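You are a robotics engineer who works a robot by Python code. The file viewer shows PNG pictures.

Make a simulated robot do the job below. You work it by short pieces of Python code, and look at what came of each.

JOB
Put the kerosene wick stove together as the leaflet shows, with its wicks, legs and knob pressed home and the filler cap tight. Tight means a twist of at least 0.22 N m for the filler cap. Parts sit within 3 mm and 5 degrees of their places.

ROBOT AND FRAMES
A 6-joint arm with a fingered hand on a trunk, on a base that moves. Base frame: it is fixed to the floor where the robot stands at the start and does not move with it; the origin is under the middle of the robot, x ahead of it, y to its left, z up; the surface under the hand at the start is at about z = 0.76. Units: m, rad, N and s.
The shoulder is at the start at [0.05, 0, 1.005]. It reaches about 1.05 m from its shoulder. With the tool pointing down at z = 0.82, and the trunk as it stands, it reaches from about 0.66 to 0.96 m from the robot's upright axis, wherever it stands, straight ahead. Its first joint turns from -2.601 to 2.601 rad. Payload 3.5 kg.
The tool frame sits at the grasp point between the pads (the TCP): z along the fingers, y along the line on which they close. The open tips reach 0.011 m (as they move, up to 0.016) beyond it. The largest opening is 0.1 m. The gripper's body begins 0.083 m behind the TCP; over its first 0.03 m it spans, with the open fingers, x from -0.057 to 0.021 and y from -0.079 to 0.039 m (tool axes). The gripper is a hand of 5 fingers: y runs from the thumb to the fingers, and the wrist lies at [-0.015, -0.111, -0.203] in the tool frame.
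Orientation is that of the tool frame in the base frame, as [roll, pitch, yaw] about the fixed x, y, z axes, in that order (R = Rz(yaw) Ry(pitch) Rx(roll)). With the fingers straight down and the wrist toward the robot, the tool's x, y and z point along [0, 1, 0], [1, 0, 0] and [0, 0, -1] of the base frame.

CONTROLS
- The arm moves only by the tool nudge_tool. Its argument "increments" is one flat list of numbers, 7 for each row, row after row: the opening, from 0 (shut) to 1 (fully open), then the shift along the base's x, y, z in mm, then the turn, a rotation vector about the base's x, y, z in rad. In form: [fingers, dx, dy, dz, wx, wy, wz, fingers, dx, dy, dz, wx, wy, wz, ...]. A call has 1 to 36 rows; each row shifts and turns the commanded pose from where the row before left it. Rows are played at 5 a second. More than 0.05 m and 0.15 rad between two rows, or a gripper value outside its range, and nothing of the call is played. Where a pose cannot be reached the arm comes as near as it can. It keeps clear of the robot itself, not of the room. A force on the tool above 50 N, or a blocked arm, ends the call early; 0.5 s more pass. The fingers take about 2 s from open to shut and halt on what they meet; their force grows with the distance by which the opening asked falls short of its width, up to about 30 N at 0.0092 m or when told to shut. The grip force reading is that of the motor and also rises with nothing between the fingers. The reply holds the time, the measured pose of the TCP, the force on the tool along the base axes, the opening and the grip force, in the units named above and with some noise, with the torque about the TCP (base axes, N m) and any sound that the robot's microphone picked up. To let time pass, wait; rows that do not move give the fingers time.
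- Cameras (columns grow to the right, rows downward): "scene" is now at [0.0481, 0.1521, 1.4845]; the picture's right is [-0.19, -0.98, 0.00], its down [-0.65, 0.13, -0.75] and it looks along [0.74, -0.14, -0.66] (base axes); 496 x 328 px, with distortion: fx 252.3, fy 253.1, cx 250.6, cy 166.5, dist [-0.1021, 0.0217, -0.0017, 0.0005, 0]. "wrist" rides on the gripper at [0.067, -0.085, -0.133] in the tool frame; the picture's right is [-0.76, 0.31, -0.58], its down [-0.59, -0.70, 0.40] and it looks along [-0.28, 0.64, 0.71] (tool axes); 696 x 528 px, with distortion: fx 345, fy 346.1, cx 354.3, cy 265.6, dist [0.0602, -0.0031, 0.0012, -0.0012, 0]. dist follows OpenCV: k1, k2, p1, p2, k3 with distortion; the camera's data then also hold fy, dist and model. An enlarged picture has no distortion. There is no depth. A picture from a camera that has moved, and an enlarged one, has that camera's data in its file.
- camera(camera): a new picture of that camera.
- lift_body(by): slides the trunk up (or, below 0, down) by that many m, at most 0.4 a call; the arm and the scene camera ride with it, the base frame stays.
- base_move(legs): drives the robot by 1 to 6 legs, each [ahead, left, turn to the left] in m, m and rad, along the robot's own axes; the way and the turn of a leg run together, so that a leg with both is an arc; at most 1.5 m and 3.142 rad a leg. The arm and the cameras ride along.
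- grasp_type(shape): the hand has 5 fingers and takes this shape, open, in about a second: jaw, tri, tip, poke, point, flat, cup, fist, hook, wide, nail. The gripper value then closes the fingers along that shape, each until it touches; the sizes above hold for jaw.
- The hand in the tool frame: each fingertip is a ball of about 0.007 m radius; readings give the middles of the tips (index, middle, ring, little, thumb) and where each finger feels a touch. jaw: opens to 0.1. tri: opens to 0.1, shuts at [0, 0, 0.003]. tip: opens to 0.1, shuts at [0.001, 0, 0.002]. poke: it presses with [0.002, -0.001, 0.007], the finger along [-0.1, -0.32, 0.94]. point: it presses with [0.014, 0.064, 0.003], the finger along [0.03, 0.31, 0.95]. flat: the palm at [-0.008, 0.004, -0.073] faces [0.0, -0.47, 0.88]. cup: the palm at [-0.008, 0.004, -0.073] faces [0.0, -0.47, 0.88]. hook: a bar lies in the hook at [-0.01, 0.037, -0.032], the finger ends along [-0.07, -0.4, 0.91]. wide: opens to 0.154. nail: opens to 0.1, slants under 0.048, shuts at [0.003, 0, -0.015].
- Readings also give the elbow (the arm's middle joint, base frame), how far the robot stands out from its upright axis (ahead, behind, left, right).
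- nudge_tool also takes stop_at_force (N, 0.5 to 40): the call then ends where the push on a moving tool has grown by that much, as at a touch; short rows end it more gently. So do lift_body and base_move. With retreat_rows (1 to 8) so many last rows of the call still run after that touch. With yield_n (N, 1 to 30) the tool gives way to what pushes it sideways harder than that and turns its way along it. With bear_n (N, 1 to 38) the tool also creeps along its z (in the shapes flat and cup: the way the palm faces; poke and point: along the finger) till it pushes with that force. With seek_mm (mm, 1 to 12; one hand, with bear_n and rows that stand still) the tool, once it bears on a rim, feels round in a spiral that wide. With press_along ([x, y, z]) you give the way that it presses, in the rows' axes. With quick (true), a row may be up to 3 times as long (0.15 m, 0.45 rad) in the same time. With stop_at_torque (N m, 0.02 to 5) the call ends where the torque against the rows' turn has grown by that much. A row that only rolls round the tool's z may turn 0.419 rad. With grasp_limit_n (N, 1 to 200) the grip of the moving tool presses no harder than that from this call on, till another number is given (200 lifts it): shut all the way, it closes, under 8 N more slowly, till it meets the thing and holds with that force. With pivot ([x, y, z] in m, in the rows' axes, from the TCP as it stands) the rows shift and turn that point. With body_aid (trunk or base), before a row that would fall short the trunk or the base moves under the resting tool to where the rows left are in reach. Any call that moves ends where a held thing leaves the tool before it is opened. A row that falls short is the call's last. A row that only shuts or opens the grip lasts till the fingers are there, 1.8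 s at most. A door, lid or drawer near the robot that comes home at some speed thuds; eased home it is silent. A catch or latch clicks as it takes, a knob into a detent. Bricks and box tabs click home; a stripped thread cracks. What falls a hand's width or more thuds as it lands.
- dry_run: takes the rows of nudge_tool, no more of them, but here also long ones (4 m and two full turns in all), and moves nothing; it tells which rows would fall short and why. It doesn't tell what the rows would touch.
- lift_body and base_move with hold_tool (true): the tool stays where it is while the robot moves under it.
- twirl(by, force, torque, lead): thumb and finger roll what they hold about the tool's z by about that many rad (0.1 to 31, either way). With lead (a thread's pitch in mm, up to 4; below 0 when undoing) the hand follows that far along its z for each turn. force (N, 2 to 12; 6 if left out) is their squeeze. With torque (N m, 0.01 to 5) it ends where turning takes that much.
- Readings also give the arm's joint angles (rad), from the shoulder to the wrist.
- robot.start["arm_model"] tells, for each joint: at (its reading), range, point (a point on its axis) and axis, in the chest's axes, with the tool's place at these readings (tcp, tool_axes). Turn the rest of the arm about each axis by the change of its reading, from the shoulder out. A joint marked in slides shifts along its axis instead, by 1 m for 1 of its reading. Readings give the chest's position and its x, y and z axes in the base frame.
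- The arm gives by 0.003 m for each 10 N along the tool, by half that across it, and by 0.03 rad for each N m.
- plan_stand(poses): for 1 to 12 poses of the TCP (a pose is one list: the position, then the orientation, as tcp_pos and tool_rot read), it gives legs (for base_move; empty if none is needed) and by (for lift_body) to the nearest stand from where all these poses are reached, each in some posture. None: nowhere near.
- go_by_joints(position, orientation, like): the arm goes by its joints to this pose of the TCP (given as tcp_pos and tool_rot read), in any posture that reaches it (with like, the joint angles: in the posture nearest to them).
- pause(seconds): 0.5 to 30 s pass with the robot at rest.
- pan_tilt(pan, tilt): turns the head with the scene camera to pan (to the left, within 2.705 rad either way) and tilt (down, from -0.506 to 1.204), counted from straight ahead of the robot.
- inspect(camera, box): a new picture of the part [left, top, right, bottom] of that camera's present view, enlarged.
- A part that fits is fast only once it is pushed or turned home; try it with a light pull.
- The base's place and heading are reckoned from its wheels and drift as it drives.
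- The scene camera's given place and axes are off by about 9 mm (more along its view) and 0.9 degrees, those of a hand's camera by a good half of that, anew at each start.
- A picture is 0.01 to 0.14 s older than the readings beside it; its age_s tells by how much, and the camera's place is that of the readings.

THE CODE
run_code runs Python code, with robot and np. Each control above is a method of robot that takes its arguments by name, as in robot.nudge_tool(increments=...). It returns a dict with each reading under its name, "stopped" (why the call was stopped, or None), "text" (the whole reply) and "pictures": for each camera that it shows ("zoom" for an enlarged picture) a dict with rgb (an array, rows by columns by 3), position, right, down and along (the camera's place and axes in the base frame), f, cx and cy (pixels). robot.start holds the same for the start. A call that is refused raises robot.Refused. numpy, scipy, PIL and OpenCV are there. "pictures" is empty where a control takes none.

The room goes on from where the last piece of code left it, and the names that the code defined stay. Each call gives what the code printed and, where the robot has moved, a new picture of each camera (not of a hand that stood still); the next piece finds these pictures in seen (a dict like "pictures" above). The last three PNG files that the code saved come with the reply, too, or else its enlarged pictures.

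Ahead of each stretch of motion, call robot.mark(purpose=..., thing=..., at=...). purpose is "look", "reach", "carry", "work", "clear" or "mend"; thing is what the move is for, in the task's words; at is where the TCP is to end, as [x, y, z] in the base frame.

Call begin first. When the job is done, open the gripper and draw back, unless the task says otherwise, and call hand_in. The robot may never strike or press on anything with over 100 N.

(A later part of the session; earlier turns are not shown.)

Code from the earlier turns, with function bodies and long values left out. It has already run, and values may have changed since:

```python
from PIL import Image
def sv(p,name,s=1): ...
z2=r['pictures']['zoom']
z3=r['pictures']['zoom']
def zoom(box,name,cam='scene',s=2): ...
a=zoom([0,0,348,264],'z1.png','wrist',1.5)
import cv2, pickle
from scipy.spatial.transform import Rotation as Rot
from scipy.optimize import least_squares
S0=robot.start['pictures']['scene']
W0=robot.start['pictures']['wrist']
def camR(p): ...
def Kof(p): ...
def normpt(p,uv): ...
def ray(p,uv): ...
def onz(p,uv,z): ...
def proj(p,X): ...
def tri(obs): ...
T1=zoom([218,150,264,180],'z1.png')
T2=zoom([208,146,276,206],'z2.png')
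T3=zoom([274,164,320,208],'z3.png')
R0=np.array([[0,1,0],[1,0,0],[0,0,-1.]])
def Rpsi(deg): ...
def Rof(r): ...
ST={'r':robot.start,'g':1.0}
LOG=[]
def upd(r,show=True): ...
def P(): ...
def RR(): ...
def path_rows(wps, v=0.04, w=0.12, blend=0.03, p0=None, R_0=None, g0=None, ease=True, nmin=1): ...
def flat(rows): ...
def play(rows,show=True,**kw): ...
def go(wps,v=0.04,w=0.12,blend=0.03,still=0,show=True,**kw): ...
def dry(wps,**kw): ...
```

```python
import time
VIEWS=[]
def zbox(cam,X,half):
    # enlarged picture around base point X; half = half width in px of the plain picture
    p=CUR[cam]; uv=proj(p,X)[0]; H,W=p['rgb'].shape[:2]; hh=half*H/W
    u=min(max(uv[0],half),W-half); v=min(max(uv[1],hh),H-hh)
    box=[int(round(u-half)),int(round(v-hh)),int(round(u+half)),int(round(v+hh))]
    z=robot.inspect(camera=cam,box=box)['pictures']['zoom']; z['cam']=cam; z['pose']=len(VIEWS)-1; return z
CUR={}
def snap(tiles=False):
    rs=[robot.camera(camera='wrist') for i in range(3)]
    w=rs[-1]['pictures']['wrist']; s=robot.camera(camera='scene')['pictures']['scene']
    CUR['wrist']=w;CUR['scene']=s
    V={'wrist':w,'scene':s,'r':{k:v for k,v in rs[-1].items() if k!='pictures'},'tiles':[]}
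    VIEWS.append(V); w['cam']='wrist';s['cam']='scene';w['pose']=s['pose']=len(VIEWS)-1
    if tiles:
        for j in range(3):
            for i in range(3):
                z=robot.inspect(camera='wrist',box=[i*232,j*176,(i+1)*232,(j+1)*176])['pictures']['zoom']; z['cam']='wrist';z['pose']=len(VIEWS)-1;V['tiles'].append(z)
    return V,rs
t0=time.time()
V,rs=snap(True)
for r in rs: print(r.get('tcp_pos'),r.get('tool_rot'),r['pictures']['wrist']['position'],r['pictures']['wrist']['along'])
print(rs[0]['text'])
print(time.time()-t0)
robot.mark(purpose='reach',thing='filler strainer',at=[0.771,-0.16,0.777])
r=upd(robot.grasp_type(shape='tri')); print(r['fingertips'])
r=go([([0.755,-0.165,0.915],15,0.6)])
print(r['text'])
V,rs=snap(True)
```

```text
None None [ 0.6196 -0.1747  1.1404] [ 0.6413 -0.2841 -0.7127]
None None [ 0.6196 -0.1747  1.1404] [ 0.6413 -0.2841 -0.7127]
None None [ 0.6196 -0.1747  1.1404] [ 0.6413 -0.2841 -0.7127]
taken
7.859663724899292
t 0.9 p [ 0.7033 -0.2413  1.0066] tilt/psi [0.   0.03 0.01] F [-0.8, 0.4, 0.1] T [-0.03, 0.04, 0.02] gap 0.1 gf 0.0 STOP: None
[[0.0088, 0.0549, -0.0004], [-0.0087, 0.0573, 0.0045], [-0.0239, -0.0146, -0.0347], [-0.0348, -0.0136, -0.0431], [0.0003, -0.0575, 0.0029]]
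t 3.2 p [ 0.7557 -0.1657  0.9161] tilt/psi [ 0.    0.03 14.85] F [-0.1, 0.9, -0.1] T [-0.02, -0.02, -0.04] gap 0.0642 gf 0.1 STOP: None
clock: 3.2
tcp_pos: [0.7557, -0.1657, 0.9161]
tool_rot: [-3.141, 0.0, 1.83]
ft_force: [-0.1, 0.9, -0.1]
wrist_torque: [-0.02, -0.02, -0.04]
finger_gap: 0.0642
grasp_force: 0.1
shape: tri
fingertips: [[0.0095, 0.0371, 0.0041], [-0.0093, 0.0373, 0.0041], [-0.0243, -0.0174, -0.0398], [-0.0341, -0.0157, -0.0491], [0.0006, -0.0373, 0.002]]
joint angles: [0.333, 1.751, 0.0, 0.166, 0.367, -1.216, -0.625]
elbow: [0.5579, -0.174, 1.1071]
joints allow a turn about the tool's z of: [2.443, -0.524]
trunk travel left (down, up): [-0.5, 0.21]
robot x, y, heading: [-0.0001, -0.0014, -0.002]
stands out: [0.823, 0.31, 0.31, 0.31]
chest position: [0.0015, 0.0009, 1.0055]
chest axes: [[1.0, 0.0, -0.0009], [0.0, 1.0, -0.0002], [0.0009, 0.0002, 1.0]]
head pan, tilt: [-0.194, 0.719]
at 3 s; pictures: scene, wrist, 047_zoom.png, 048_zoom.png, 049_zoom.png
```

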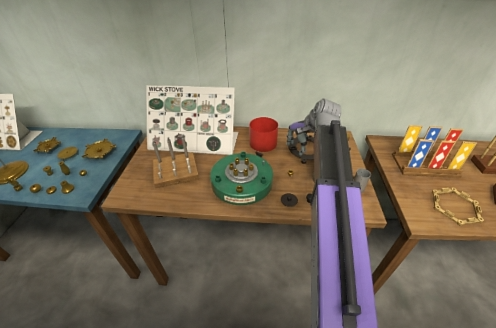

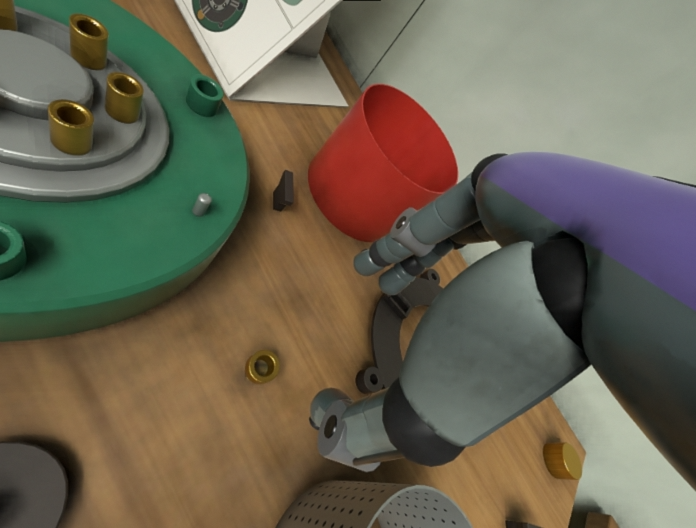

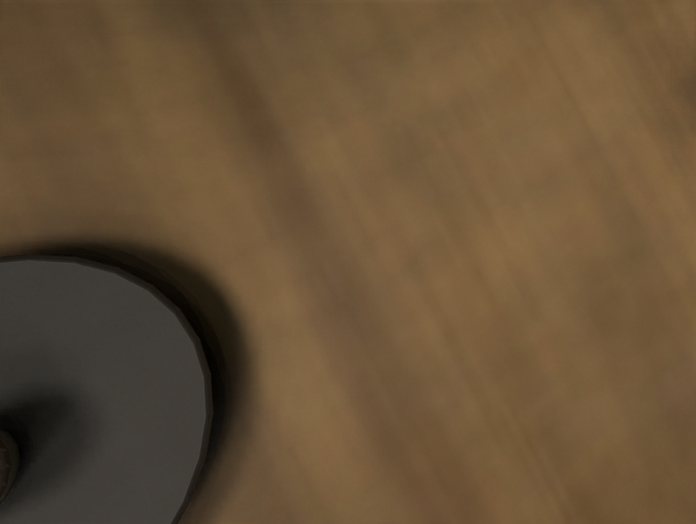

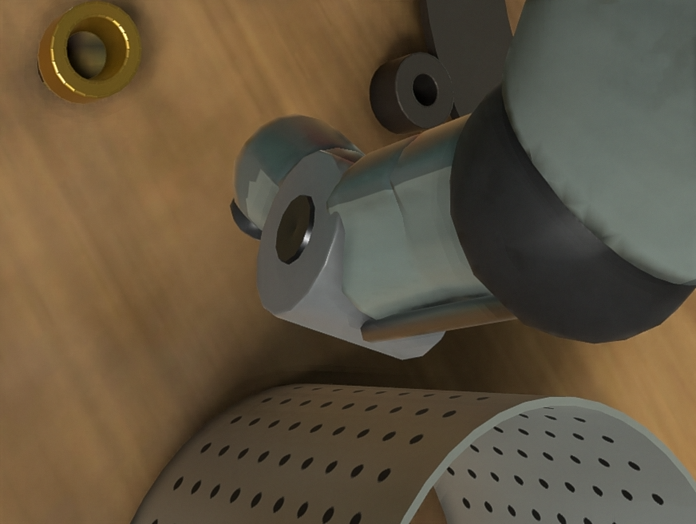

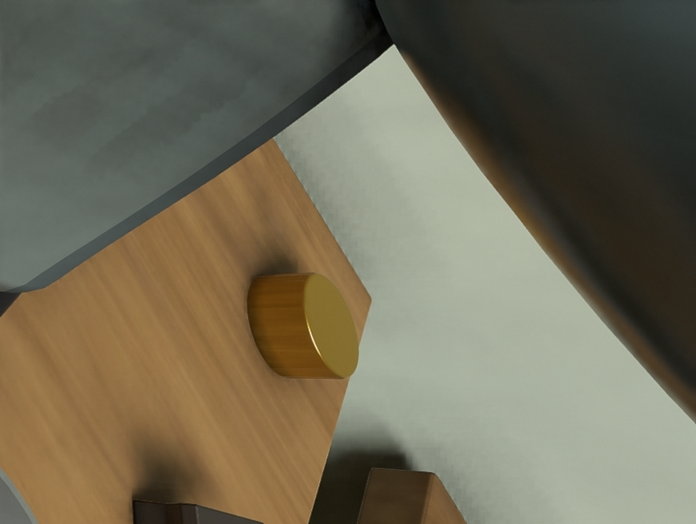

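```python
from scipy.ndimage import map_coordinates, gaussian_filter
from scipy.optimize import minimize
from PIL import ImageDraw
print('cap',onz(CUR['wrist'],(555,461),0.76), 'support?',onz(CUR['wrist'],(520,525),0.79))
def fproj(p,X):
    if 'dist' in p and p['dist'] is not None and np.any(np.array(p['dist'])!=0): return proj(p,X)
    Xc=(np.array(X,float).reshape(-1,3)-p['position'])@camR(p)
    return np.c_[p['f']*Xc[:,0]/Xc[:,2]+p['cx'],p.get('fy',p['f'])*Xc[:,1]/Xc[:,2]+p['cy']]
def circ(X,r,n=90,a0=0,a1=360):
    t=np.radians(np.linspace(a0,a1,n,endpoint=False)); return np.c_[X[0]+r*np.cos(t),X[1]+r*np.sin(t),np.full(n,X[2])]
def grads(z,sig):
    im=np.sqrt(z['rgb'].astype(float)+4)
    return [gaussian_filter(im[...,c],sig,order=(0,1)) for c in range(3)],[gaussian_filter(im[...,c],sig,order=(1,0)) for c in range(3)]
def fitcircle(z,X,r,search=0.004,dr=0.0,sig=1.5,arc=None):
    X=np.array(X,float)
    o=np.array(z['position']); az=np.degrees(np.arctan2(X[1]-o[1],X[0]-o[0]))
    a0,a1=(0,360) if arc is None else (az+arc[0],az+arc[1])   # arc counted from the far point
    Rc=camR(z); n=96; t=np.radians(np.linspace(a0,a1,n,endpoint=False)); U=np.c_[np.cos(t),np.sin(t),np.zeros(n)]; Tn=np.c_[-np.sin(t),np.cos(t),np.zeros(n)]
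    def mk(s):
        gx,gy=grads(z,s)
        def sc(q):
            C=X+[q[0],q[1],0]; pts=C+(r+q[2])*U; uv=fproj(z,pts); tt=fproj(z,pts+1e-4*Tn)-uv; tt/=np.linalg.norm(tt,axis=1)[:,None]
            g=0
            for c in range(3):
                g=g+(map_coordinates(gx[c],[uv[:,1],uv[:,0]],order=1)*tt[:,1]-map_coordinates(gy[c],[uv[:,1],uv[:,0]],order=1)*tt[:,0])**2
            return -np.mean(g**0.3)
        return sc
    pxs=np.linalg.norm(X-o)/z['f']
    st=max(search/8,pxs*1.0); sc=mk(max(sig,st/pxs*0.6))
    gs=np.arange(-search,search+1e-9,st); rs=[0] if dr==0 else np.arange(-dr,dr+1e-9,max(st*0.7,dr/3))
    cand=sorted([(sc((a,b,c)),a,b,c) for a in gs for b in gs for c in rs])[:4]
    sc=mk(sig); best=None
    for _,a,b,c in cand:
        f=(lambda q:sc((q[0]*1e-3,q[1]*1e-3,0 if dr==0 else np.clip(q[2]*1e-3,-dr,dr))))
        q0=np.array([a,b,c])*1e3
        m=minimize(f,q0,method='Nelder-Mead',options=dict(initial_simplex=q0+np.r_[np.zeros((1,3)),np.eye(3)*st*600],xatol=0.005,fatol=1e-6))
        if best is None or m.fun<best.fun: best=m
    q=best.x*1e-3; C=X+[q[0],q[1],0]; rr=r+(0 if dr==0 else np.clip(q[2],-dr,dr))
    return C,rr,-best.fun
def draw(z,curves=(),pts=(),s=1,col=(255,0,255)):
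    im=Image.fromarray(z['rgb'])
    if s!=1: im=im.resize((int(im.width*s),int(im.height*s)),Image.LANCZOS)
    d=ImageDraw.Draw(im)
    for c in curves:
        for u,v in (fproj(z,c)+0.5)*s-0.5: d.ellipse([u-0.8,v-0.8,u+0.8,v+0.8],fill=col)
    for X in pts:
        u,v=(fproj(z,X)[0]+0.5)*s-0.5; d.line([u-5,v,u+5,v],fill=(0,255,255)); d.line([u,v-5,u,v+5],fill=(0,255,255))
    return im
def sheet(ims,name,cols=3,w=None):
    if w: ims=[i.resize((w,int(i.height*w/i.width)),Image.LANCZOS) for i in ims]
    W=max(i.width for i in ims);H=max(i.height for i in ims);rows=(len(ims)+cols-1)//cols
    S=Image.new('RGB',(W*min(cols,len(ims)),H*rows))
    for k,i in enumerate(ims): S.paste(i,((k%cols)*W,(k//cols)*H))
    S.save(name)
w=CUR['wrist']
print(tri([(W0,(182,296)),(w,(264,365))]), tri([(W0,(62,66)),(w,(206,90))]), tri([(W0,(86,168)),(w,(205,199))]), tri([(W0,(283,294)),(w,(374,380))]))
VIEWS[0]['r']=robot.start; VIEWS[1]['r']=LOG[-1]
A1=robot.inspect(camera='wrist',box=[204,322,320,410])['pictures']['zoom']; sv(A1,'z1.png')
A2=robot.inspect(camera='wrist',box=[20,0,240,166])['pictures']['zoom']; sv(A2,'z2.png',1.5)
A3=robot.inspect(camera='scene',box=[330,140,400,220])['pictures']['zoom']; sv(A3,'z3.png',1.5)
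```

```text
cap [ 0.9811 -0.5474  0.76  ] support? [ 0.8468 -0.4605  0.79  ]
(array([ 0.7608, -0.1627,  0.8023]), [0.0002, 0.0002]) (array([0.8655, 0.0274, 0.838 ]), [0.0013, 0.0013]) (array([ 0.78  , -0.0572,  0.8633]), [0.0009, 0.0009]) (array([ 0.8233, -0.2439,  0.8017]), [0.0003, 0.0003])
at 3 s; pictures: z1.png, z2.png, z3.png
```

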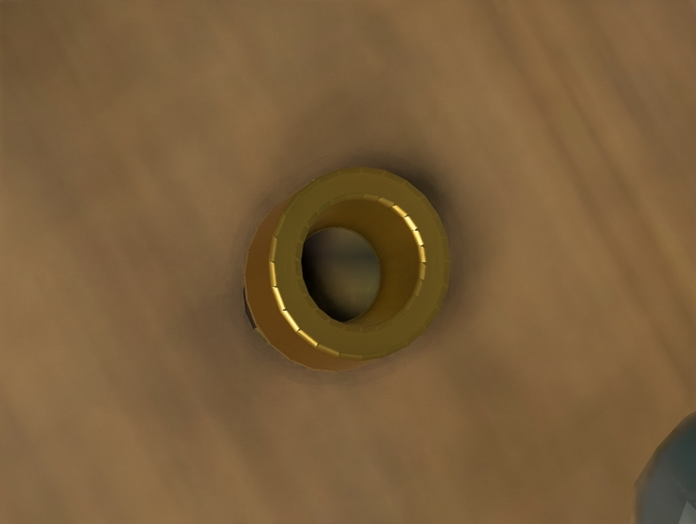

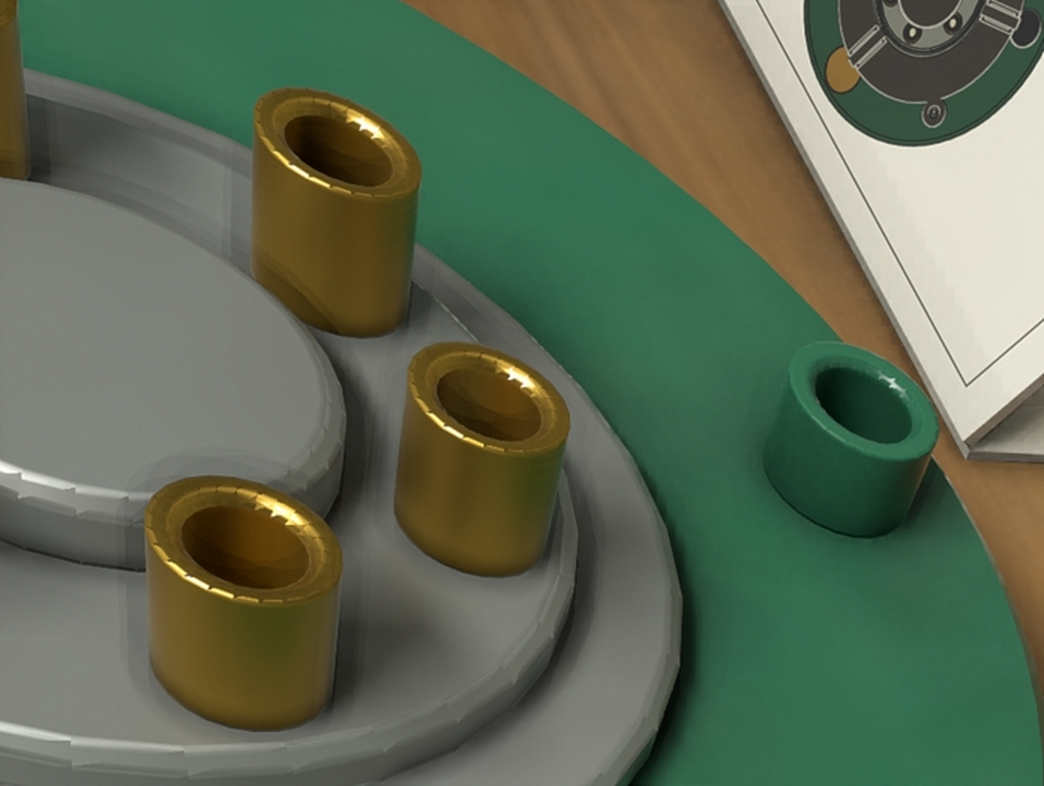

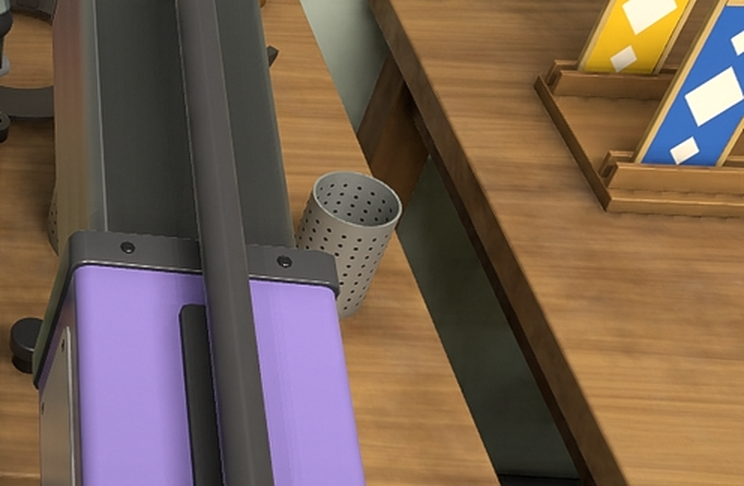

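```python
A1['cam']='wrist';A1['pose']=1;A2['cam']='wrist';A2['pose']=1
X,e=tri([(W0,(182,296)),(A1,(361,263)),(T3,(198.5,52.5))]);print(X,e)
r=go([([X[0],X[1],0.826],25,0.45)])
V,rs=snap(True); V['r']=LOG[-1]
print(r['fingertips'])
B1=zbox('wrist',X,58); sv(B1,'z1.png')
B2=zbox('scene',X+[0,0,0.02],42); sv(B2,'z2.png',2)
```

```text
[ 0.7697 -0.1621  0.7831] [0.001, 0.0045, 0.0047]
t 4.5 p [ 0.7689 -0.1618  0.8273] tilt/psi [-0.17  0.09 25.11] F [1.5, 0.3, -0.5] T [0.0, 0.0, -0.03] gap 0.0421 gf 0.0 STOP: None
[[0.0086, 0.027, 0.0032], [-0.0097, 0.0276, 0.0026], [-0.0233, -0.0165, -0.0411], [-0.0325, -0.0167, -0.0506], [-0.0005, -0.0272, 0.0018]]
at 5 s; pictures: scene, wrist, z1.png, z2.png
```

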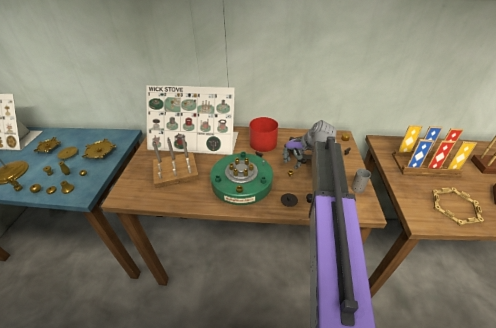

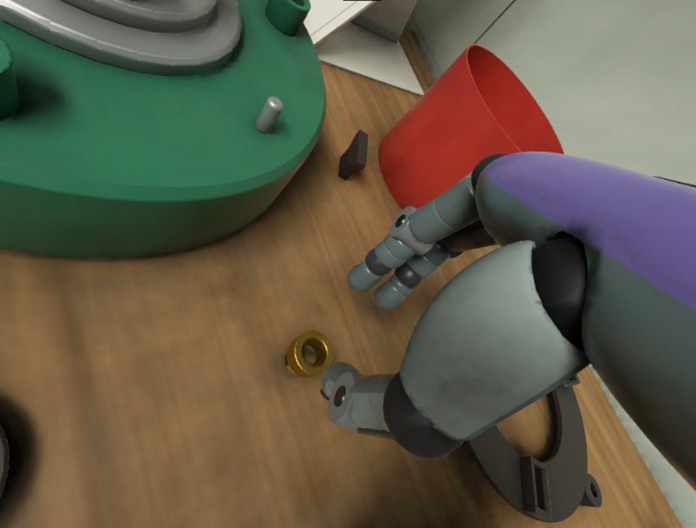

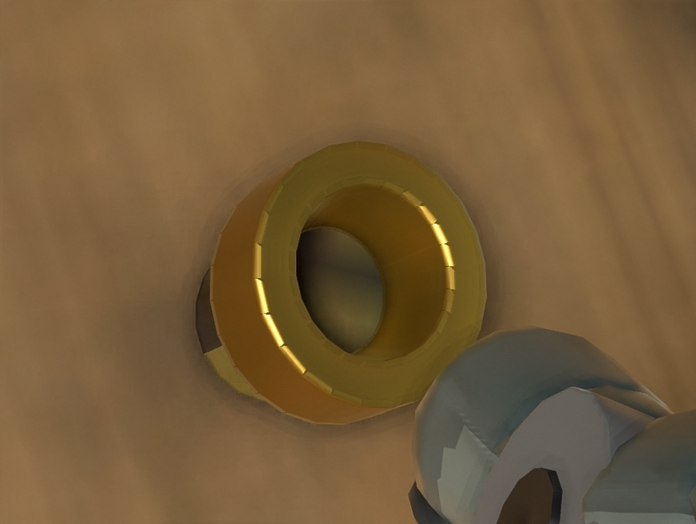

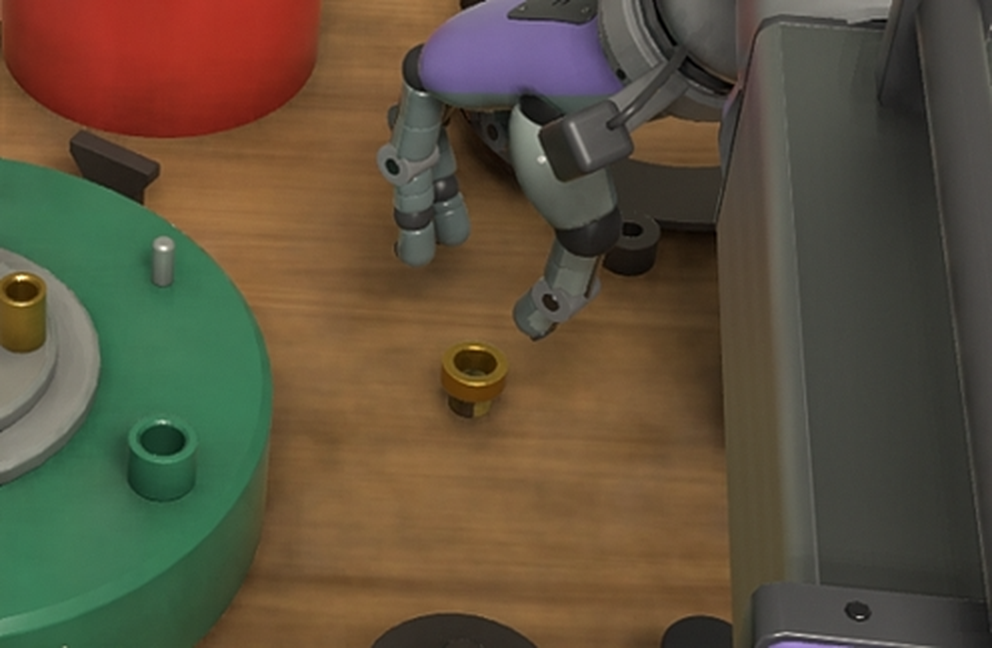

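```python
for V in VIEWS:
    R=Rof(V['r']);p=np.array(V['r']['tcp_pos']);w=V['wrist']
    print(R.T@(w['position']-p),Rot.from_matrix(R.T@camR(w)).as_rotvec(degrees=True), V['scene']['position'],V['scene']['along'])
def crop(z,X,h=70,s=3):
    u,v=fproj(z,X)[0]; u0,v0=int(u-h),int(v-h)
    im=Image.fromarray(z['rgb']).crop((u0,v0,u0+2*h,v0+2*h)).resize((2*h*s,2*h*s),Image.LANCZOS)
    return im,(u0,v0)
def besttile(V,X):
    b=None
    for z in V['tiles']:
        u,v=fproj(z,X)[0];H,W=z['rgb'].shape[:2];m=min(u,v,W-u,H-v)
        if b is None or m>b[0]: b=(m,z)
    return b[1]
sift=cv2.SIFT_create(contrastThreshold=0.004,edgeThreshold=8)
def feats(V):
    out=[]
    for z in V['tiles']:
        g=cv2.cvtColor(z['rgb'],cv2.COLOR_RGB2GRAY); k,d=sift.detectAndCompute(g,None)
        if d is not None: out+=[(z,kk.pt,dd,kk.size) for kk,dd in zip(k,d) if kk.size>2.5]
    return out
# table-plane orthophotos
def ortho(p,z,x0,x1,y0,y1,res=0.0005):
    xs=np.arange(x1,x0,-res);ys=np.arange(y1,y0,-res);Xg,Yg=np.meshgrid(xs,ys,indexing='ij')
    uv=fproj(p,np.c_[Xg.ravel(),Yg.ravel(),np.full(Xg.size,z)]).astype(np.float32)
    return cv2.remap(p['rgb'],uv[:,0].reshape(Xg.shape),uv[:,1].reshape(Xg.shape),cv2.INTER_CUBIC)
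sheet([Image.fromarray(ortho(V['wrist'],0.76,0.62,1.08,-0.3,0.06,0.001)) for V in VIEWS],'z1.png')
sheet([Image.fromarray(VIEWS[2]['tiles'][i]['rgb']) for i in (1,4)],'z2.png')
sheet([Image.fromarray(VIEWS[1]['tiles'][i]['rgb']) for i in (1,4)],'z3.png')
```

```text
[ 0.0669 -0.0839 -0.134 ] [-37.7059  45.4183 138.8125] [0.0481 0.1521 1.4845] [ 0.7376 -0.1444 -0.6597]
[ 0.0663 -0.0854 -0.1341] [-37.6205  45.3407 138.8871] [0.0484 0.1523 1.4845] [ 0.7375 -0.1445 -0.6597]
[ 0.0649 -0.0849 -0.1315] [-37.5788  45.5732 138.8678] [0.0484 0.1523 1.4845] [ 0.7375 -0.1445 -0.6598]
at 5 s; pictures: z1.png, z2.png, z3.png
```

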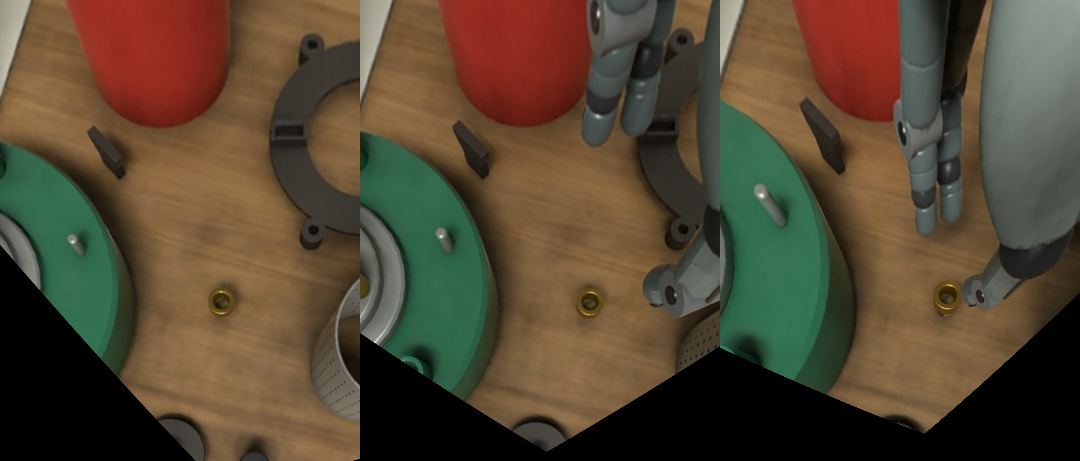

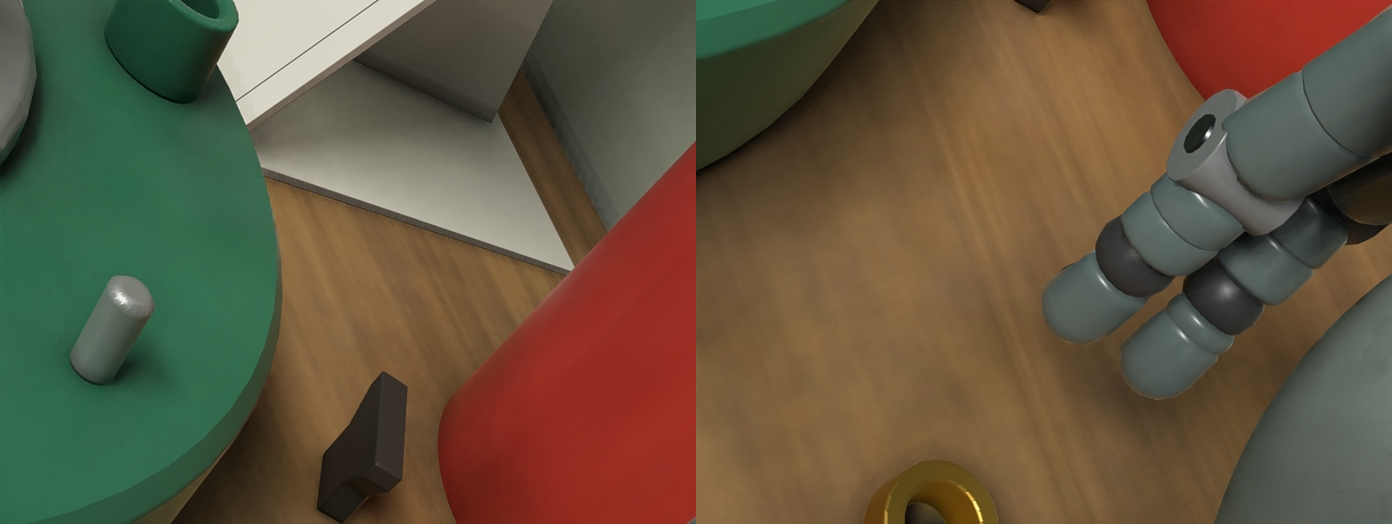

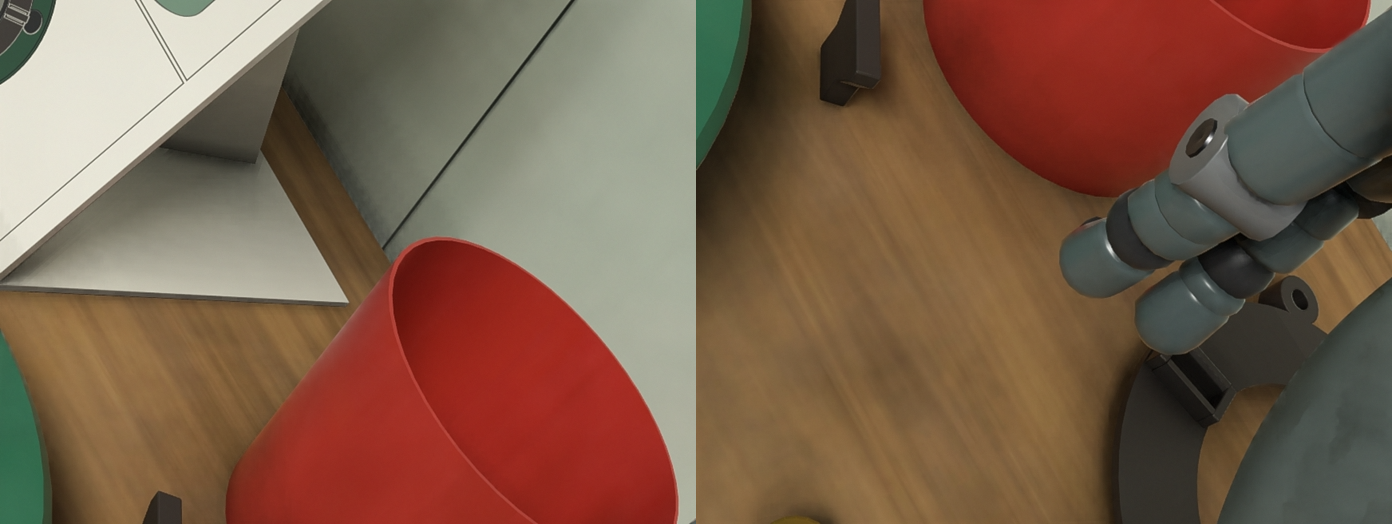

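```python
r=ST['r'];w=r['pictures']['wrist'];R=Rof(r);p=np.array(r['tcp_pos'])
print(w['position'],R.T@(w['position']-p),Rot.from_matrix(R.T@camR(w)).as_rotvec(degrees=True))
print(VIEWS[2]['wrist']['position'],[z['position'] for z in VIEWS[2]['tiles']][:3],seen['wrist']['position'])
print(r['text'])
for i in range(3):
    r=upd(robot.pause(seconds=0.5)); w=robot.camera(camera='wrist')['pictures']['wrist'];R=Rof(r);p=np.array(r['tcp_pos'])
    print(w['position'],R.T@(w['position']-p),Rot.from_matrix(R.T@camR(w)).as_rotvec(degrees=True),r['fingertips'][:2],r['joint angles'])
```

```text
Traceback (most recent call last):
  File "code13", line 2, in <module>
    r=ST['r'];w=r['pictures']['wrist'];R=Rof(r);p=np.array(r['tcp_pos'])
                ~~~~~~~~~~~~~^^^^^^^^^
KeyError: 'wrist'
at 5 s; pictures: none, as the robot has not moved
```

```python
print(VIEWS[2]['wrist']['position'],[z['position'] for z in VIEWS[2]['tiles']][::3],seen['wrist']['position'])
for i in range(2):
    r=upd(robot.pause(seconds=0.5)); w=robot.camera(camera='wrist')['pictures']['wrist'];R=Rof(r);p=np.array(r['tcp_pos'])
    print(w['position'],R.T@(w['position']-p),Rot.from_matrix(R.T@camR(w)).as_rotvec(degrees=True),r['fingertips'][:2],r['joint angles'])
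```

```text
[ 0.6645 -0.1386  0.9587] [array([ 0.6645, -0.1386,  0.9587]), array([ 0.6645, -0.1386,  0.9587]), array([ 0.6645, -0.1386,  0.9587])] [ 0.6645 -0.1386  0.9587]
t 5.0 p [ 0.7689 -0.1617  0.8275] tilt/psi [-0.17  0.15 25.11] F [-0.3, -0.2, 0.1] T [0.03, 0.02, 0.0] gap 0.0447 gf 0.0 STOP: None
[ 0.6645 -0.1384  0.9589] [ 0.065  -0.085  -0.1314] [-37.6247  45.6285 138.8793] [[0.0071, 0.0289, 0.0042], [-0.0087, 0.0284, 0.0024]] [0.344, 1.609, 0.0, 0.183, 0.478, -1.161, -0.874]
t 5.5 p [ 0.7689 -0.1617  0.8275] tilt/psi [-0.17  0.15 25.11] F [-0.4, -0.5, 0.0] T [-0.01, -0.01, 0.02] gap 0.0447 gf 0.1 STOP: None
[ 0.6645 -0.1384  0.9589] [ 0.065  -0.085  -0.1314] [-37.6208  45.6252 138.8795] [[0.0071, 0.0289, 0.0042], [-0.0087, 0.0284, 0.0024]] [0.344, 1.609, 0.0, 0.183, 0.478, -1.161, -0.874]
at 6 s; pictures: scene, wrist
```

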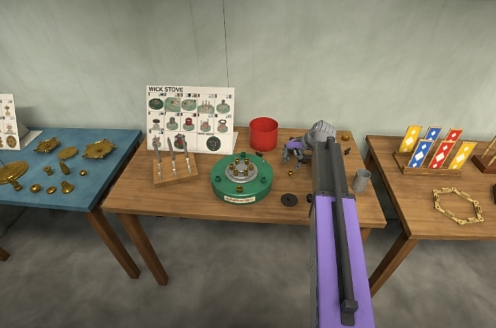

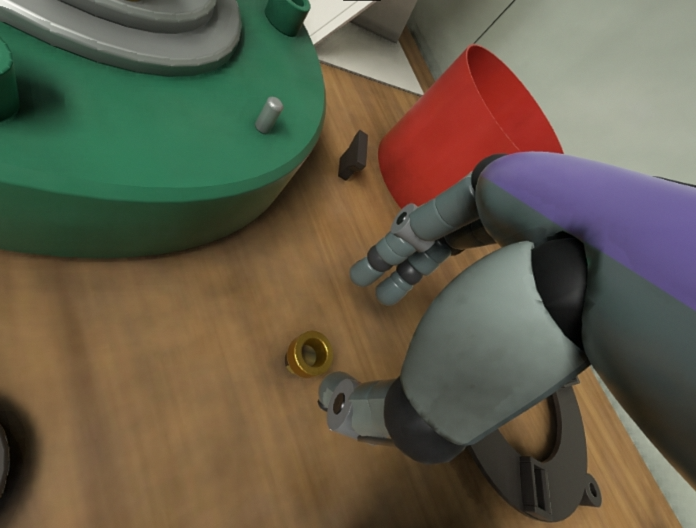

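```python
X0=np.array([0.7697,-0.1621,0.783])
zs=[besttile(VIEWS[0],X0),A1,B1,T3]
ims=[];obs=[]
for z,uv in zip(zs,[None,(361,263),(370,275),(198.5,52.5)]):
    Xi=X0 if uv is None else onz(z,uv,0.783)
    C,rr,s=fitcircle(z,Xi,0.012,search=0.002,dr=0.001,sig=1.0)
    print(C,rr,s,np.linalg.norm(C-z['position'])); obs.append((z,fproj(z,C)[0]))
    im=draw(z,[circ(C,rr,60)],[C],s=2);u,v=fproj(z,C)[0]*2;h=z['f']*0.02/np.linalg.norm(C-z['position'])*2
    ims.append(im.crop((u-h,v-h,u+h,v+h)).resize((400,400),Image.LANCZOS))
sheet(ims,'z1.png',4)
print(tri(obs[:3]),tri(obs[1:3]),tri(obs))
V,rs=snap(); V['r']=LOG[-1]
z=zbox('wrist',P(),87)
tips=[P()+RR()@np.array(t) for t in ST['r']['fingertips']]
def sph(z,X,r,n=40):
    d=X-z['position'];d/=np.linalg.norm(d);a=np.cross(d,[0,0,1]);a/=np.linalg.norm(a);b=np.cross(d,a);t=np.linspace(0,2*np.pi,n)
    return X+r*(np.outer(np.cos(t),a)+np.outer(np.sin(t),b))
draw(z,[sph(z,tips[i],0.007) for i in (0,1,4)],[P()],s=1.5).save('z2.png')
z=zbox('scene',P(),42)
draw(z,[sph(z,tips[i],0.007) for i in (0,1,4)],[P()],s=2).save('z3.png')
```

```text
[ 0.7698 -0.162   0.783 ] 0.012287825417247699 1.0047653093957187 0.3879048245684836
[ 0.7692 -0.1665  0.783 ] 0.012432488246865738 0.8314932551489945 0.29336774293400714
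[ 0.7717 -0.1645  0.783 ] 0.01272856891662676 0.7694988169897071 0.20745450865053056
[ 0.7703 -0.1574  0.783 ] 0.011681554990520981 1.0106875234162178 1.0533475923652953
(array([ 0.7626, -0.1629,  0.7989]), [0.0006, 0.001, 0.0008]) (array([ 0.7627, -0.1632,  0.798 ]), [0.0009, 0.0009]) (array([ 0.7717, -0.163 ,  0.7807]), [0.0014, 0.0041, 0.0021, 0.0047])
at 6 s; pictures: z1.png, z2.png, z3.png
```

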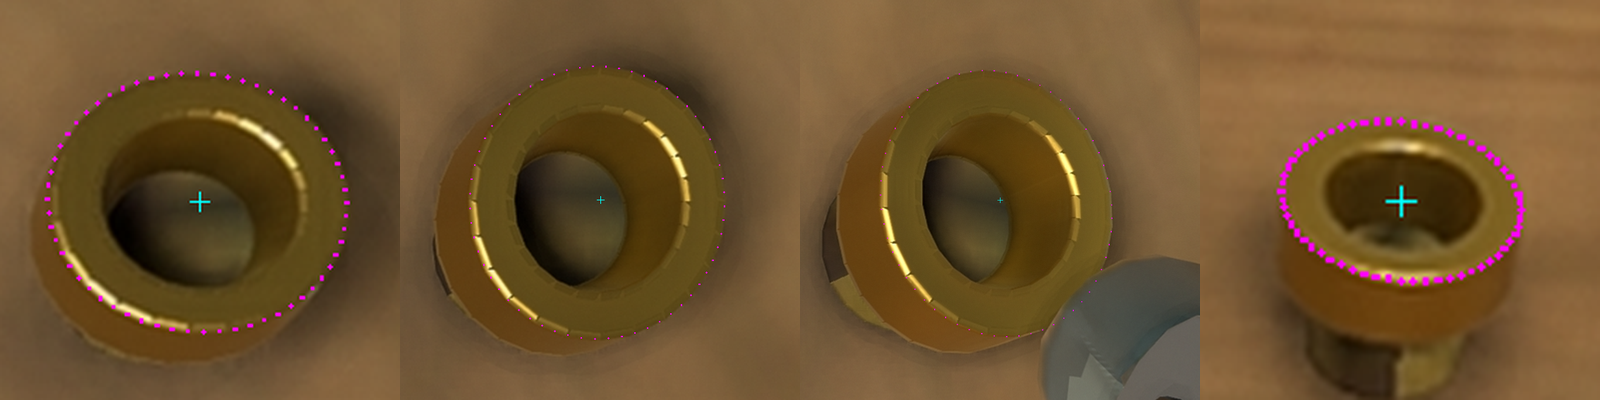

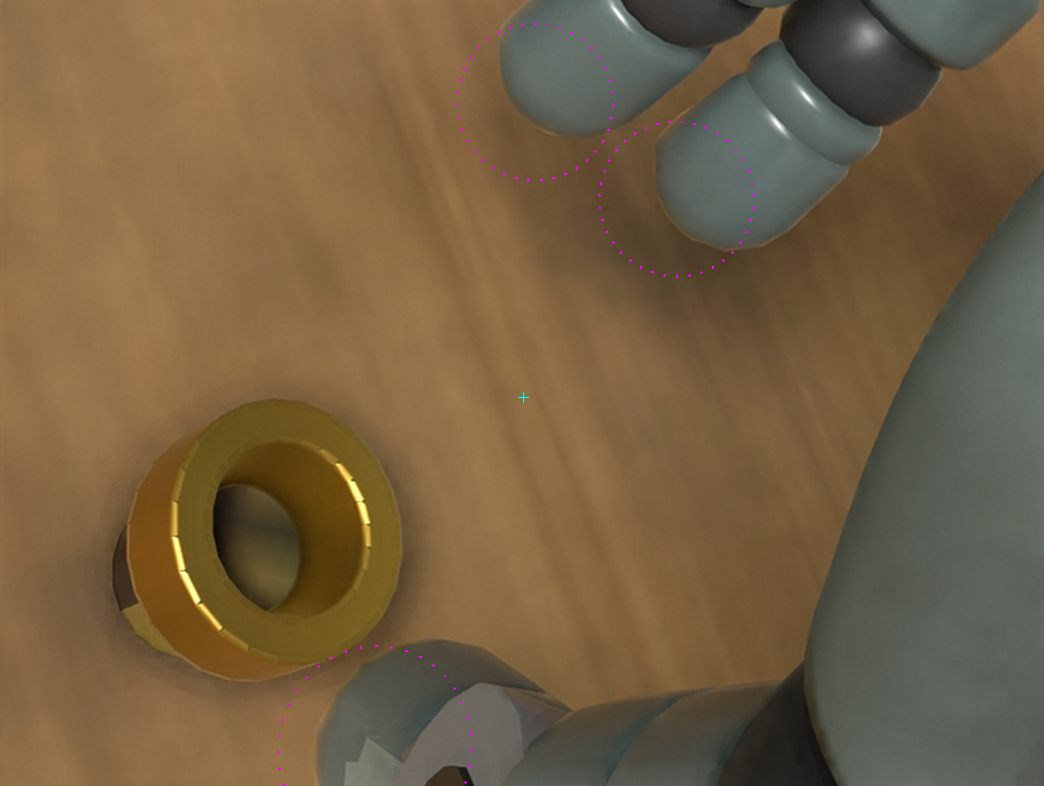

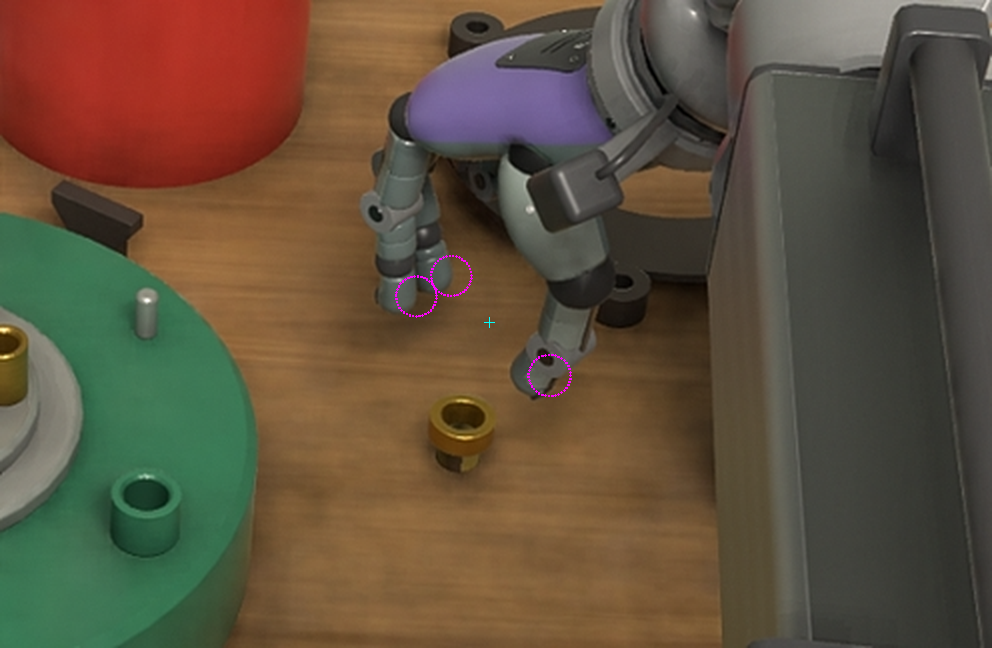

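```python
OBS=[]   # dict(name,cam,pose(given R,pos),d(unit dir in cam frame),sig(rad),ang(r/dist) or None, key)
def addobs(name,z,uv,spx=1.5,ang=None,key=None,cam=None,tool=None):
    n=normpt(z,uv)[0];d=np.r_[n,1];d/=np.linalg.norm(d)
    cam=cam or z.get('cam') or ('scene' if z['position'][2]>1.3 else 'wrist')
    OBS.append(dict(name=name,cam=cam,R=camR(z),o=np.array(z['position'],float),d=d,sig=spx/z['f'],ang=ang,key=key if key is not None else z.get('pose'),fixed=tool))
def addcirc(name,z,X,r,spx=0.7,usesize=True,key=None,**kw):
    C,rr,s=fitcircle(z,X,r,**kw); addobs(name,z,fproj(z,C)[0],spx,ang=rr/np.linalg.norm(C-z['position']) if usesize else None,key=key); return C,rr,s
def cropim(z,C,rr,size=300,k=1.6,extra=()):
    h=z['f']*rr*k/np.linalg.norm(C-z['position']); u,v=fproj(z,C)[0]; s=size/(2*h)
    im=Image.fromarray(z['rgb']).transform((size,size),Image.EXTENT,(u+0.5-h,v+0.5-h,u+0.5+h,v+0.5+h),Image.BICUBIC); d=ImageDraw.Draw(im)
    for c in [circ(C,rr,36),C[None]]+list(extra):
        for a_,b_ in (fproj(z,c)-[u-h,v-h])*s: d.ellipse([a_-1.5,b_-1.5,a_+0.5,b_+0.5],fill=(255,0,255))
    return im
def hp(uv,s): return (np.array(uv,float)+0.5)/s-0.5
print(a['rgb'].shape,a['position'])
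a['cam']='wrist';a['pose']=0
for t in (T1,T2,T3): t['cam']='scene';t['pose']=0
t2=VIEWS[2]['tiles'];t1=VIEWS[1]['tiles']
for n,uv in dict(sA=(383,372),sB=(407,387),sC=(403,481),sD=(375,464),sE=(341,521),spin=(132,295),prop=(492,122)).items(): addobs(n,t2[1],uv,2)
for n,uv in dict(sA=(158,491),sB=(181,498),prop=(255,163),lnear=(0,285)).items(): addobs(n,t1[1],uv,2)
for n,uv in dict(sC=(183,82),sD=(159,76),sE=(147,106)).items(): addobs(n,t1[4],uv,2)
for n,uv in dict(sA=(491,390),sB=(514,391),sC=(529,477),sD=(506,474),sE=(510,504),spin=(254,499),prop=(546,33),lnear=(296,208)).items(): addobs(n,a,hp(uv,1.5),1.5)
for n,uv in dict(sA=(806,47),sB=(828,28),sC=(974,90),sD=(955,108),spin=(982,238),lnear=(312,98)).items(): addobs(n,T1,hp(uv,2),1.5)
ims=[]
for z,uv in zip(zs,[None,(361,263),(370,275),(198.5,52.5)]):
    Xi=X0 if uv is None else onz(z,uv,0.783)
    addcirc('strainer',z,Xi,0.012,search=0.002,dr=0.001,sig=1.0)
for n,lst,zz,r0 in [('t3',[(A2,hp((243,538),1.5)),(T1,hp((716,322),2))],0.855,0.008),('t2',[(A2,hp((488,395),1.5)),(T1,hp((618,203),2))],0.855,0.008),('t1',[(A2,hp((337,143),1.5)),(T1,hp((411,199),2))],0.855,0.008),
                    ('sockF',[(A2,hp((864,400),1.5)),(T1,hp((540,64),2)),(a,hp((197,205),1.5))],0.838,0.0105),
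                    ('drum',[(t1[1],(533,400)),(a,hp((812,245),1.5)),(z3,(150,48))],0.86,0.064)]:
    for z,uv in lst:
        if z is z3: z['cam']='scene';z['pose']=0
        C,rr,s=addcirc(n,z,onz(z,uv,zz),r0,search=0.002 if r0<0.02 else 0.012,dr=r0*0.12,sig=1.0); print(n,C,round(rr,4),round(s,2)); ims.append(cropim(z,C,rr,260))
sheet(ims,'z1.png',6)
zt=zbox('wrist',P(),87); zsn=zbox('scene',P(),42)
TIPOBS=[]
for i,uv in [(0,(576,60)),(1,(733,173))]: addobs('tip',zt,hp(uv,1.5),8,tool=tips[i],key=2)
addobs('tip',zt,hp((418,750),1.5),14,tool=tips[4],key=2)
for i,uv in [(0,(395,293)),(1,(432,272)),(4,(532,374))]: addobs('tip',zsn,hp(uv,2),2,tool=tips[i],key=2)
```

```text
(524, 696, 3) [ 0.6196 -0.1747  1.1404]
t3 [0.7589 0.0163 0.855 ] 0.0079 1.06
t3 [0.76   0.0088 0.855 ] 0.007 1.19
t2 [0.7989 0.0278 0.855 ] 0.009 1.15
t2 [0.7967 0.0229 0.855 ] 0.007 1.11
t1 [0.8082 0.0677 0.855 ] 0.009 1.1
t1 [0.8053 0.0596 0.855 ] 0.0071 1.14
sockF [0.8681 0.0276 0.838 ] 0.0118 0.86
sockF [0.8612 0.0249 0.838 ] 0.0112 1.07
sockF [0.8677 0.0272 0.838 ] 0.0095 1.09
drum [ 1.0474 -0.1006  0.86  ] 0.0717 0.81
drum [ 1.0388 -0.0968  0.86  ] 0.0709 1.55
drum [ 1.0256 -0.1012  0.86  ] 0.0662 1.64
at 6 s; pictures: z1.png
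```

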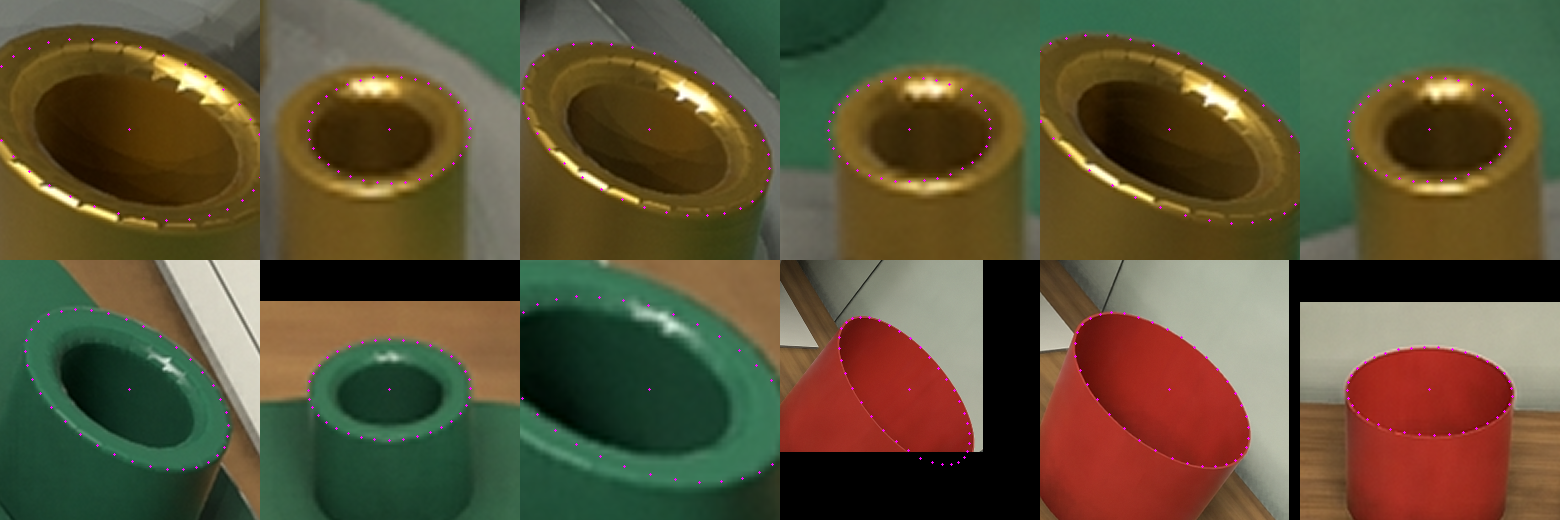

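```python
OBS=[o for o in OBS if o['name'] not in ('t1','t2','t3','sockF')]
A2['cam']='wrist';A2['pose']=1
for n,lst in [('t3',[(A2,hp((243,539),1.5)),(T1,hp((716,322),2))]),('t2',[(A2,hp((488,397),1.5)),(T1,hp((618,204),2))]),('t1',[(A2,hp((337,143),1.5)),(T1,hp((411,200),2))]),
                    ('sockF',[(A2,hp((864,400),1.5)),(T1,hp((540,64),2)),(a,hp((197,205),1.5))])]:
    for z,uv in lst: addobs(n,z,uv,1.5)
for o in OBS:
    if o['name']=='drum': o['sig']*=3; o['ang']=None
CAL={'wrist':np.zeros(6),'scene':np.zeros(6)}; DEV={}; PTS={}; RAD={}
def rv(v): return Rot.from_rotvec(v).as_matrix()
def ba(obs=None,fixcal=False,sp=0.001,sr=0.0025,verbose=True,extra=None):
    obs=OBS if obs is None else obs
    names=sorted({o['name'] for o in obs if o['fixed'] is None}); keys=sorted({o['key'] for o in obs if o['cam']=='wrist'})
    rn=sorted({o['name'] for o in obs if o['ang'] is not None})
    X0_=[]
    for n in names:
        A=np.eye(3)*1e-6;b_=np.array([0.8,0,0.8])*1e-6
        for o in obs:
            if o['name']==n: d=o['R']@o['d'];Pm=np.eye(3)-np.outer(d,d);A+=Pm;b_+=Pm@o['o']
        X0_.append(PTS.get(n,np.linalg.solve(A,b_)))
    r0=[np.mean([o['ang']*np.linalg.norm(X0_[names.index(n)]-o['o']) for o in obs if o['name']==n and o['ang']]) for n in rn]
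    x0=np.r_[CAL['wrist'],CAL['scene'],np.array([DEV.get(k,np.zeros(6)) for k in keys]).ravel(),np.array(X0_).ravel(),r0]
    nk=len(keys);nn=len(names); c0=x0[:12].copy()
    def f(x,det=False):
        cal={'wrist':x[:6],'scene':x[6:12]};dv=x[12:12+6*nk].reshape(-1,6);Xs=x[12+6*nk:12+6*nk+3*nn].reshape(-1,3);rr=x[12+6*nk+3*nn:]
        Rc={k:rv(v[3:]) for k,v in cal.items()};Rd=[rv(d[3:]) for d in dv]
        res=[];dd=[]
        for o in obs:
            c=cal[o['cam']];R=o['R']@Rc[o['cam']];p=o['o']+o['R']@c[:3]
            if o['cam']=='wrist' and o['fixed'] is None:
                i=keys.index(o['key']);R=Rd[i]@R;p=p+dv[i][:3]
            X=o['fixed'] if o['fixed'] is not None else Xs[names.index(o['name'])]
            v=R.T@(X-p);L=np.linalg.norm(v);e=(v[:2]/v[2]-o['d'][:2]/o['d'][2])
            res+=list(e/o['sig']);dd.append((o['name'],o['cam'],o['key'],(e*v[2]*1000).round(2)))
            if o['ang'] is not None: res.append((rr[rn.index(o['name'])]/L-o['ang'])/o['sig'])
        if det: return dd
        if fixcal: res+=list((x[:12]-c0)*1e6)
        else: res+=list(x[:3]/0.004)+list(x[3:6]/0.007)+list(x[6:9]/0.007)+list(x[9:12]/0.011)
        res+=list((dv[:,:3]/sp).ravel())+list((dv[:,3:]/sr).ravel())
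        if extra: res+=list(extra(dict(zip(names,Xs))))
        return np.array(res)
    m=least_squares(f,x0,loss='soft_l1',f_scale=2.0,x_scale=1e-3)
    x=m.x;CAL['wrist']=x[:6];CAL['scene']=x[6:12]
    for i,k in enumerate(keys): DEV[k]=x[12+6*i:18+6*i]
    cov=np.linalg.pinv(m.jac.T@m.jac);sd=np.sqrt(np.diag(cov))
    for i,n in enumerate(names): PTS[n]=x[12+6*nk+3*i:15+6*nk+3*i]
    for i,n in enumerate(rn): RAD[n]=x[12+6*nk+3*nn+i]
    if verbose:
        print('cost',m.cost,len(m.fun)-len(x));print('wrist',x[:6]*1e3,sd[:6]*1e3);print('scene',x[6:12]*1e3,sd[6:12]*1e3)
        for k in keys: print('dev',k,(DEV[k]*1e3).round(1))
        for i,n in enumerate(names): print(n,PTS[n],(sd[12+6*nk+3*i:15+6*nk+3*i]*1e3).round(1),round(RAD[n],4) if n in RAD else '')
    return f(x,True)
dd=ba()
print([d for d in dd if np.abs(d[3]).max()>0.7])
```

```text
cost 12.6006372123857 61
wrist [-4.2561  3.5676  8.4036  1.6123  0.5806 -0.0961] [0.9983 1.1458 3.1128 4.745  4.2152 5.1773]
scene [ 0.9167 -1.5388 -9.4255 -1.6422  4.3387  2.9672] [5.5026 4.7045 6.1013 4.5314 5.2516 5.9773]
dev 0 [-0.1  0.  -0.6 -1.   0.5  0.4]
dev 1 [ 0.4  1.1 -0.5  1.3  0.1  0.1]
dev 2 [-0.6 -0.6  0.3  0.4 -0.  -0.1]
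drum [ 1.0128 -0.1023  0.8682] [7.5 1.9 4.5] 
lnear [0.9471 0.0549 0.7671] [4.2 1.8 3.5] 
prop [1.14   0.0805 0.7661] [8.  3.6 4.9] 
sA [ 0.9127 -0.0451  0.7923] [3.7 1.3 3.2] 
sB [ 0.9184 -0.0508  0.7925] [3.7 1.4 3.2] 
sC [ 0.8911 -0.0764  0.7924] [3.5 1.2 3.1] 
sD [ 0.8844 -0.0706  0.7933] [3.4 1.2 3.1] 
sE [ 0.8974 -0.0707  0.7635] [4.2 1.5 4. ] 
sockF [0.8583 0.02   0.8402] [3.3 1.5 2.9] 
spin [ 0.791  -0.0518  0.8391] [2.8 1.1 2.7] 
strainer [ 0.7671 -0.1638  0.7838] [2.6 1.2 2.9] 0.012
t1 [0.7988 0.054  0.8599] [3.  1.6 2.8] 
t2 [0.7902 0.0173 0.8599] [2.9 1.4 2.8] 
t3 [0.7536 0.0063 0.8602] [2.7 1.3 2.7] 
[('drum', 'wrist', 0, array([-0.71, -0.37])), ('drum', 'scene', 0, array([-2.78,  0.61])), ('tip', 'scene', 2, array([0.62, 0.83])), ('tip', 'scene', 2, array([-0.26,  1.08])), ('tip', 'scene', 2, array([-1.14, -0.19]))]
at 6 s; pictures: none, as the robot has not moved
```

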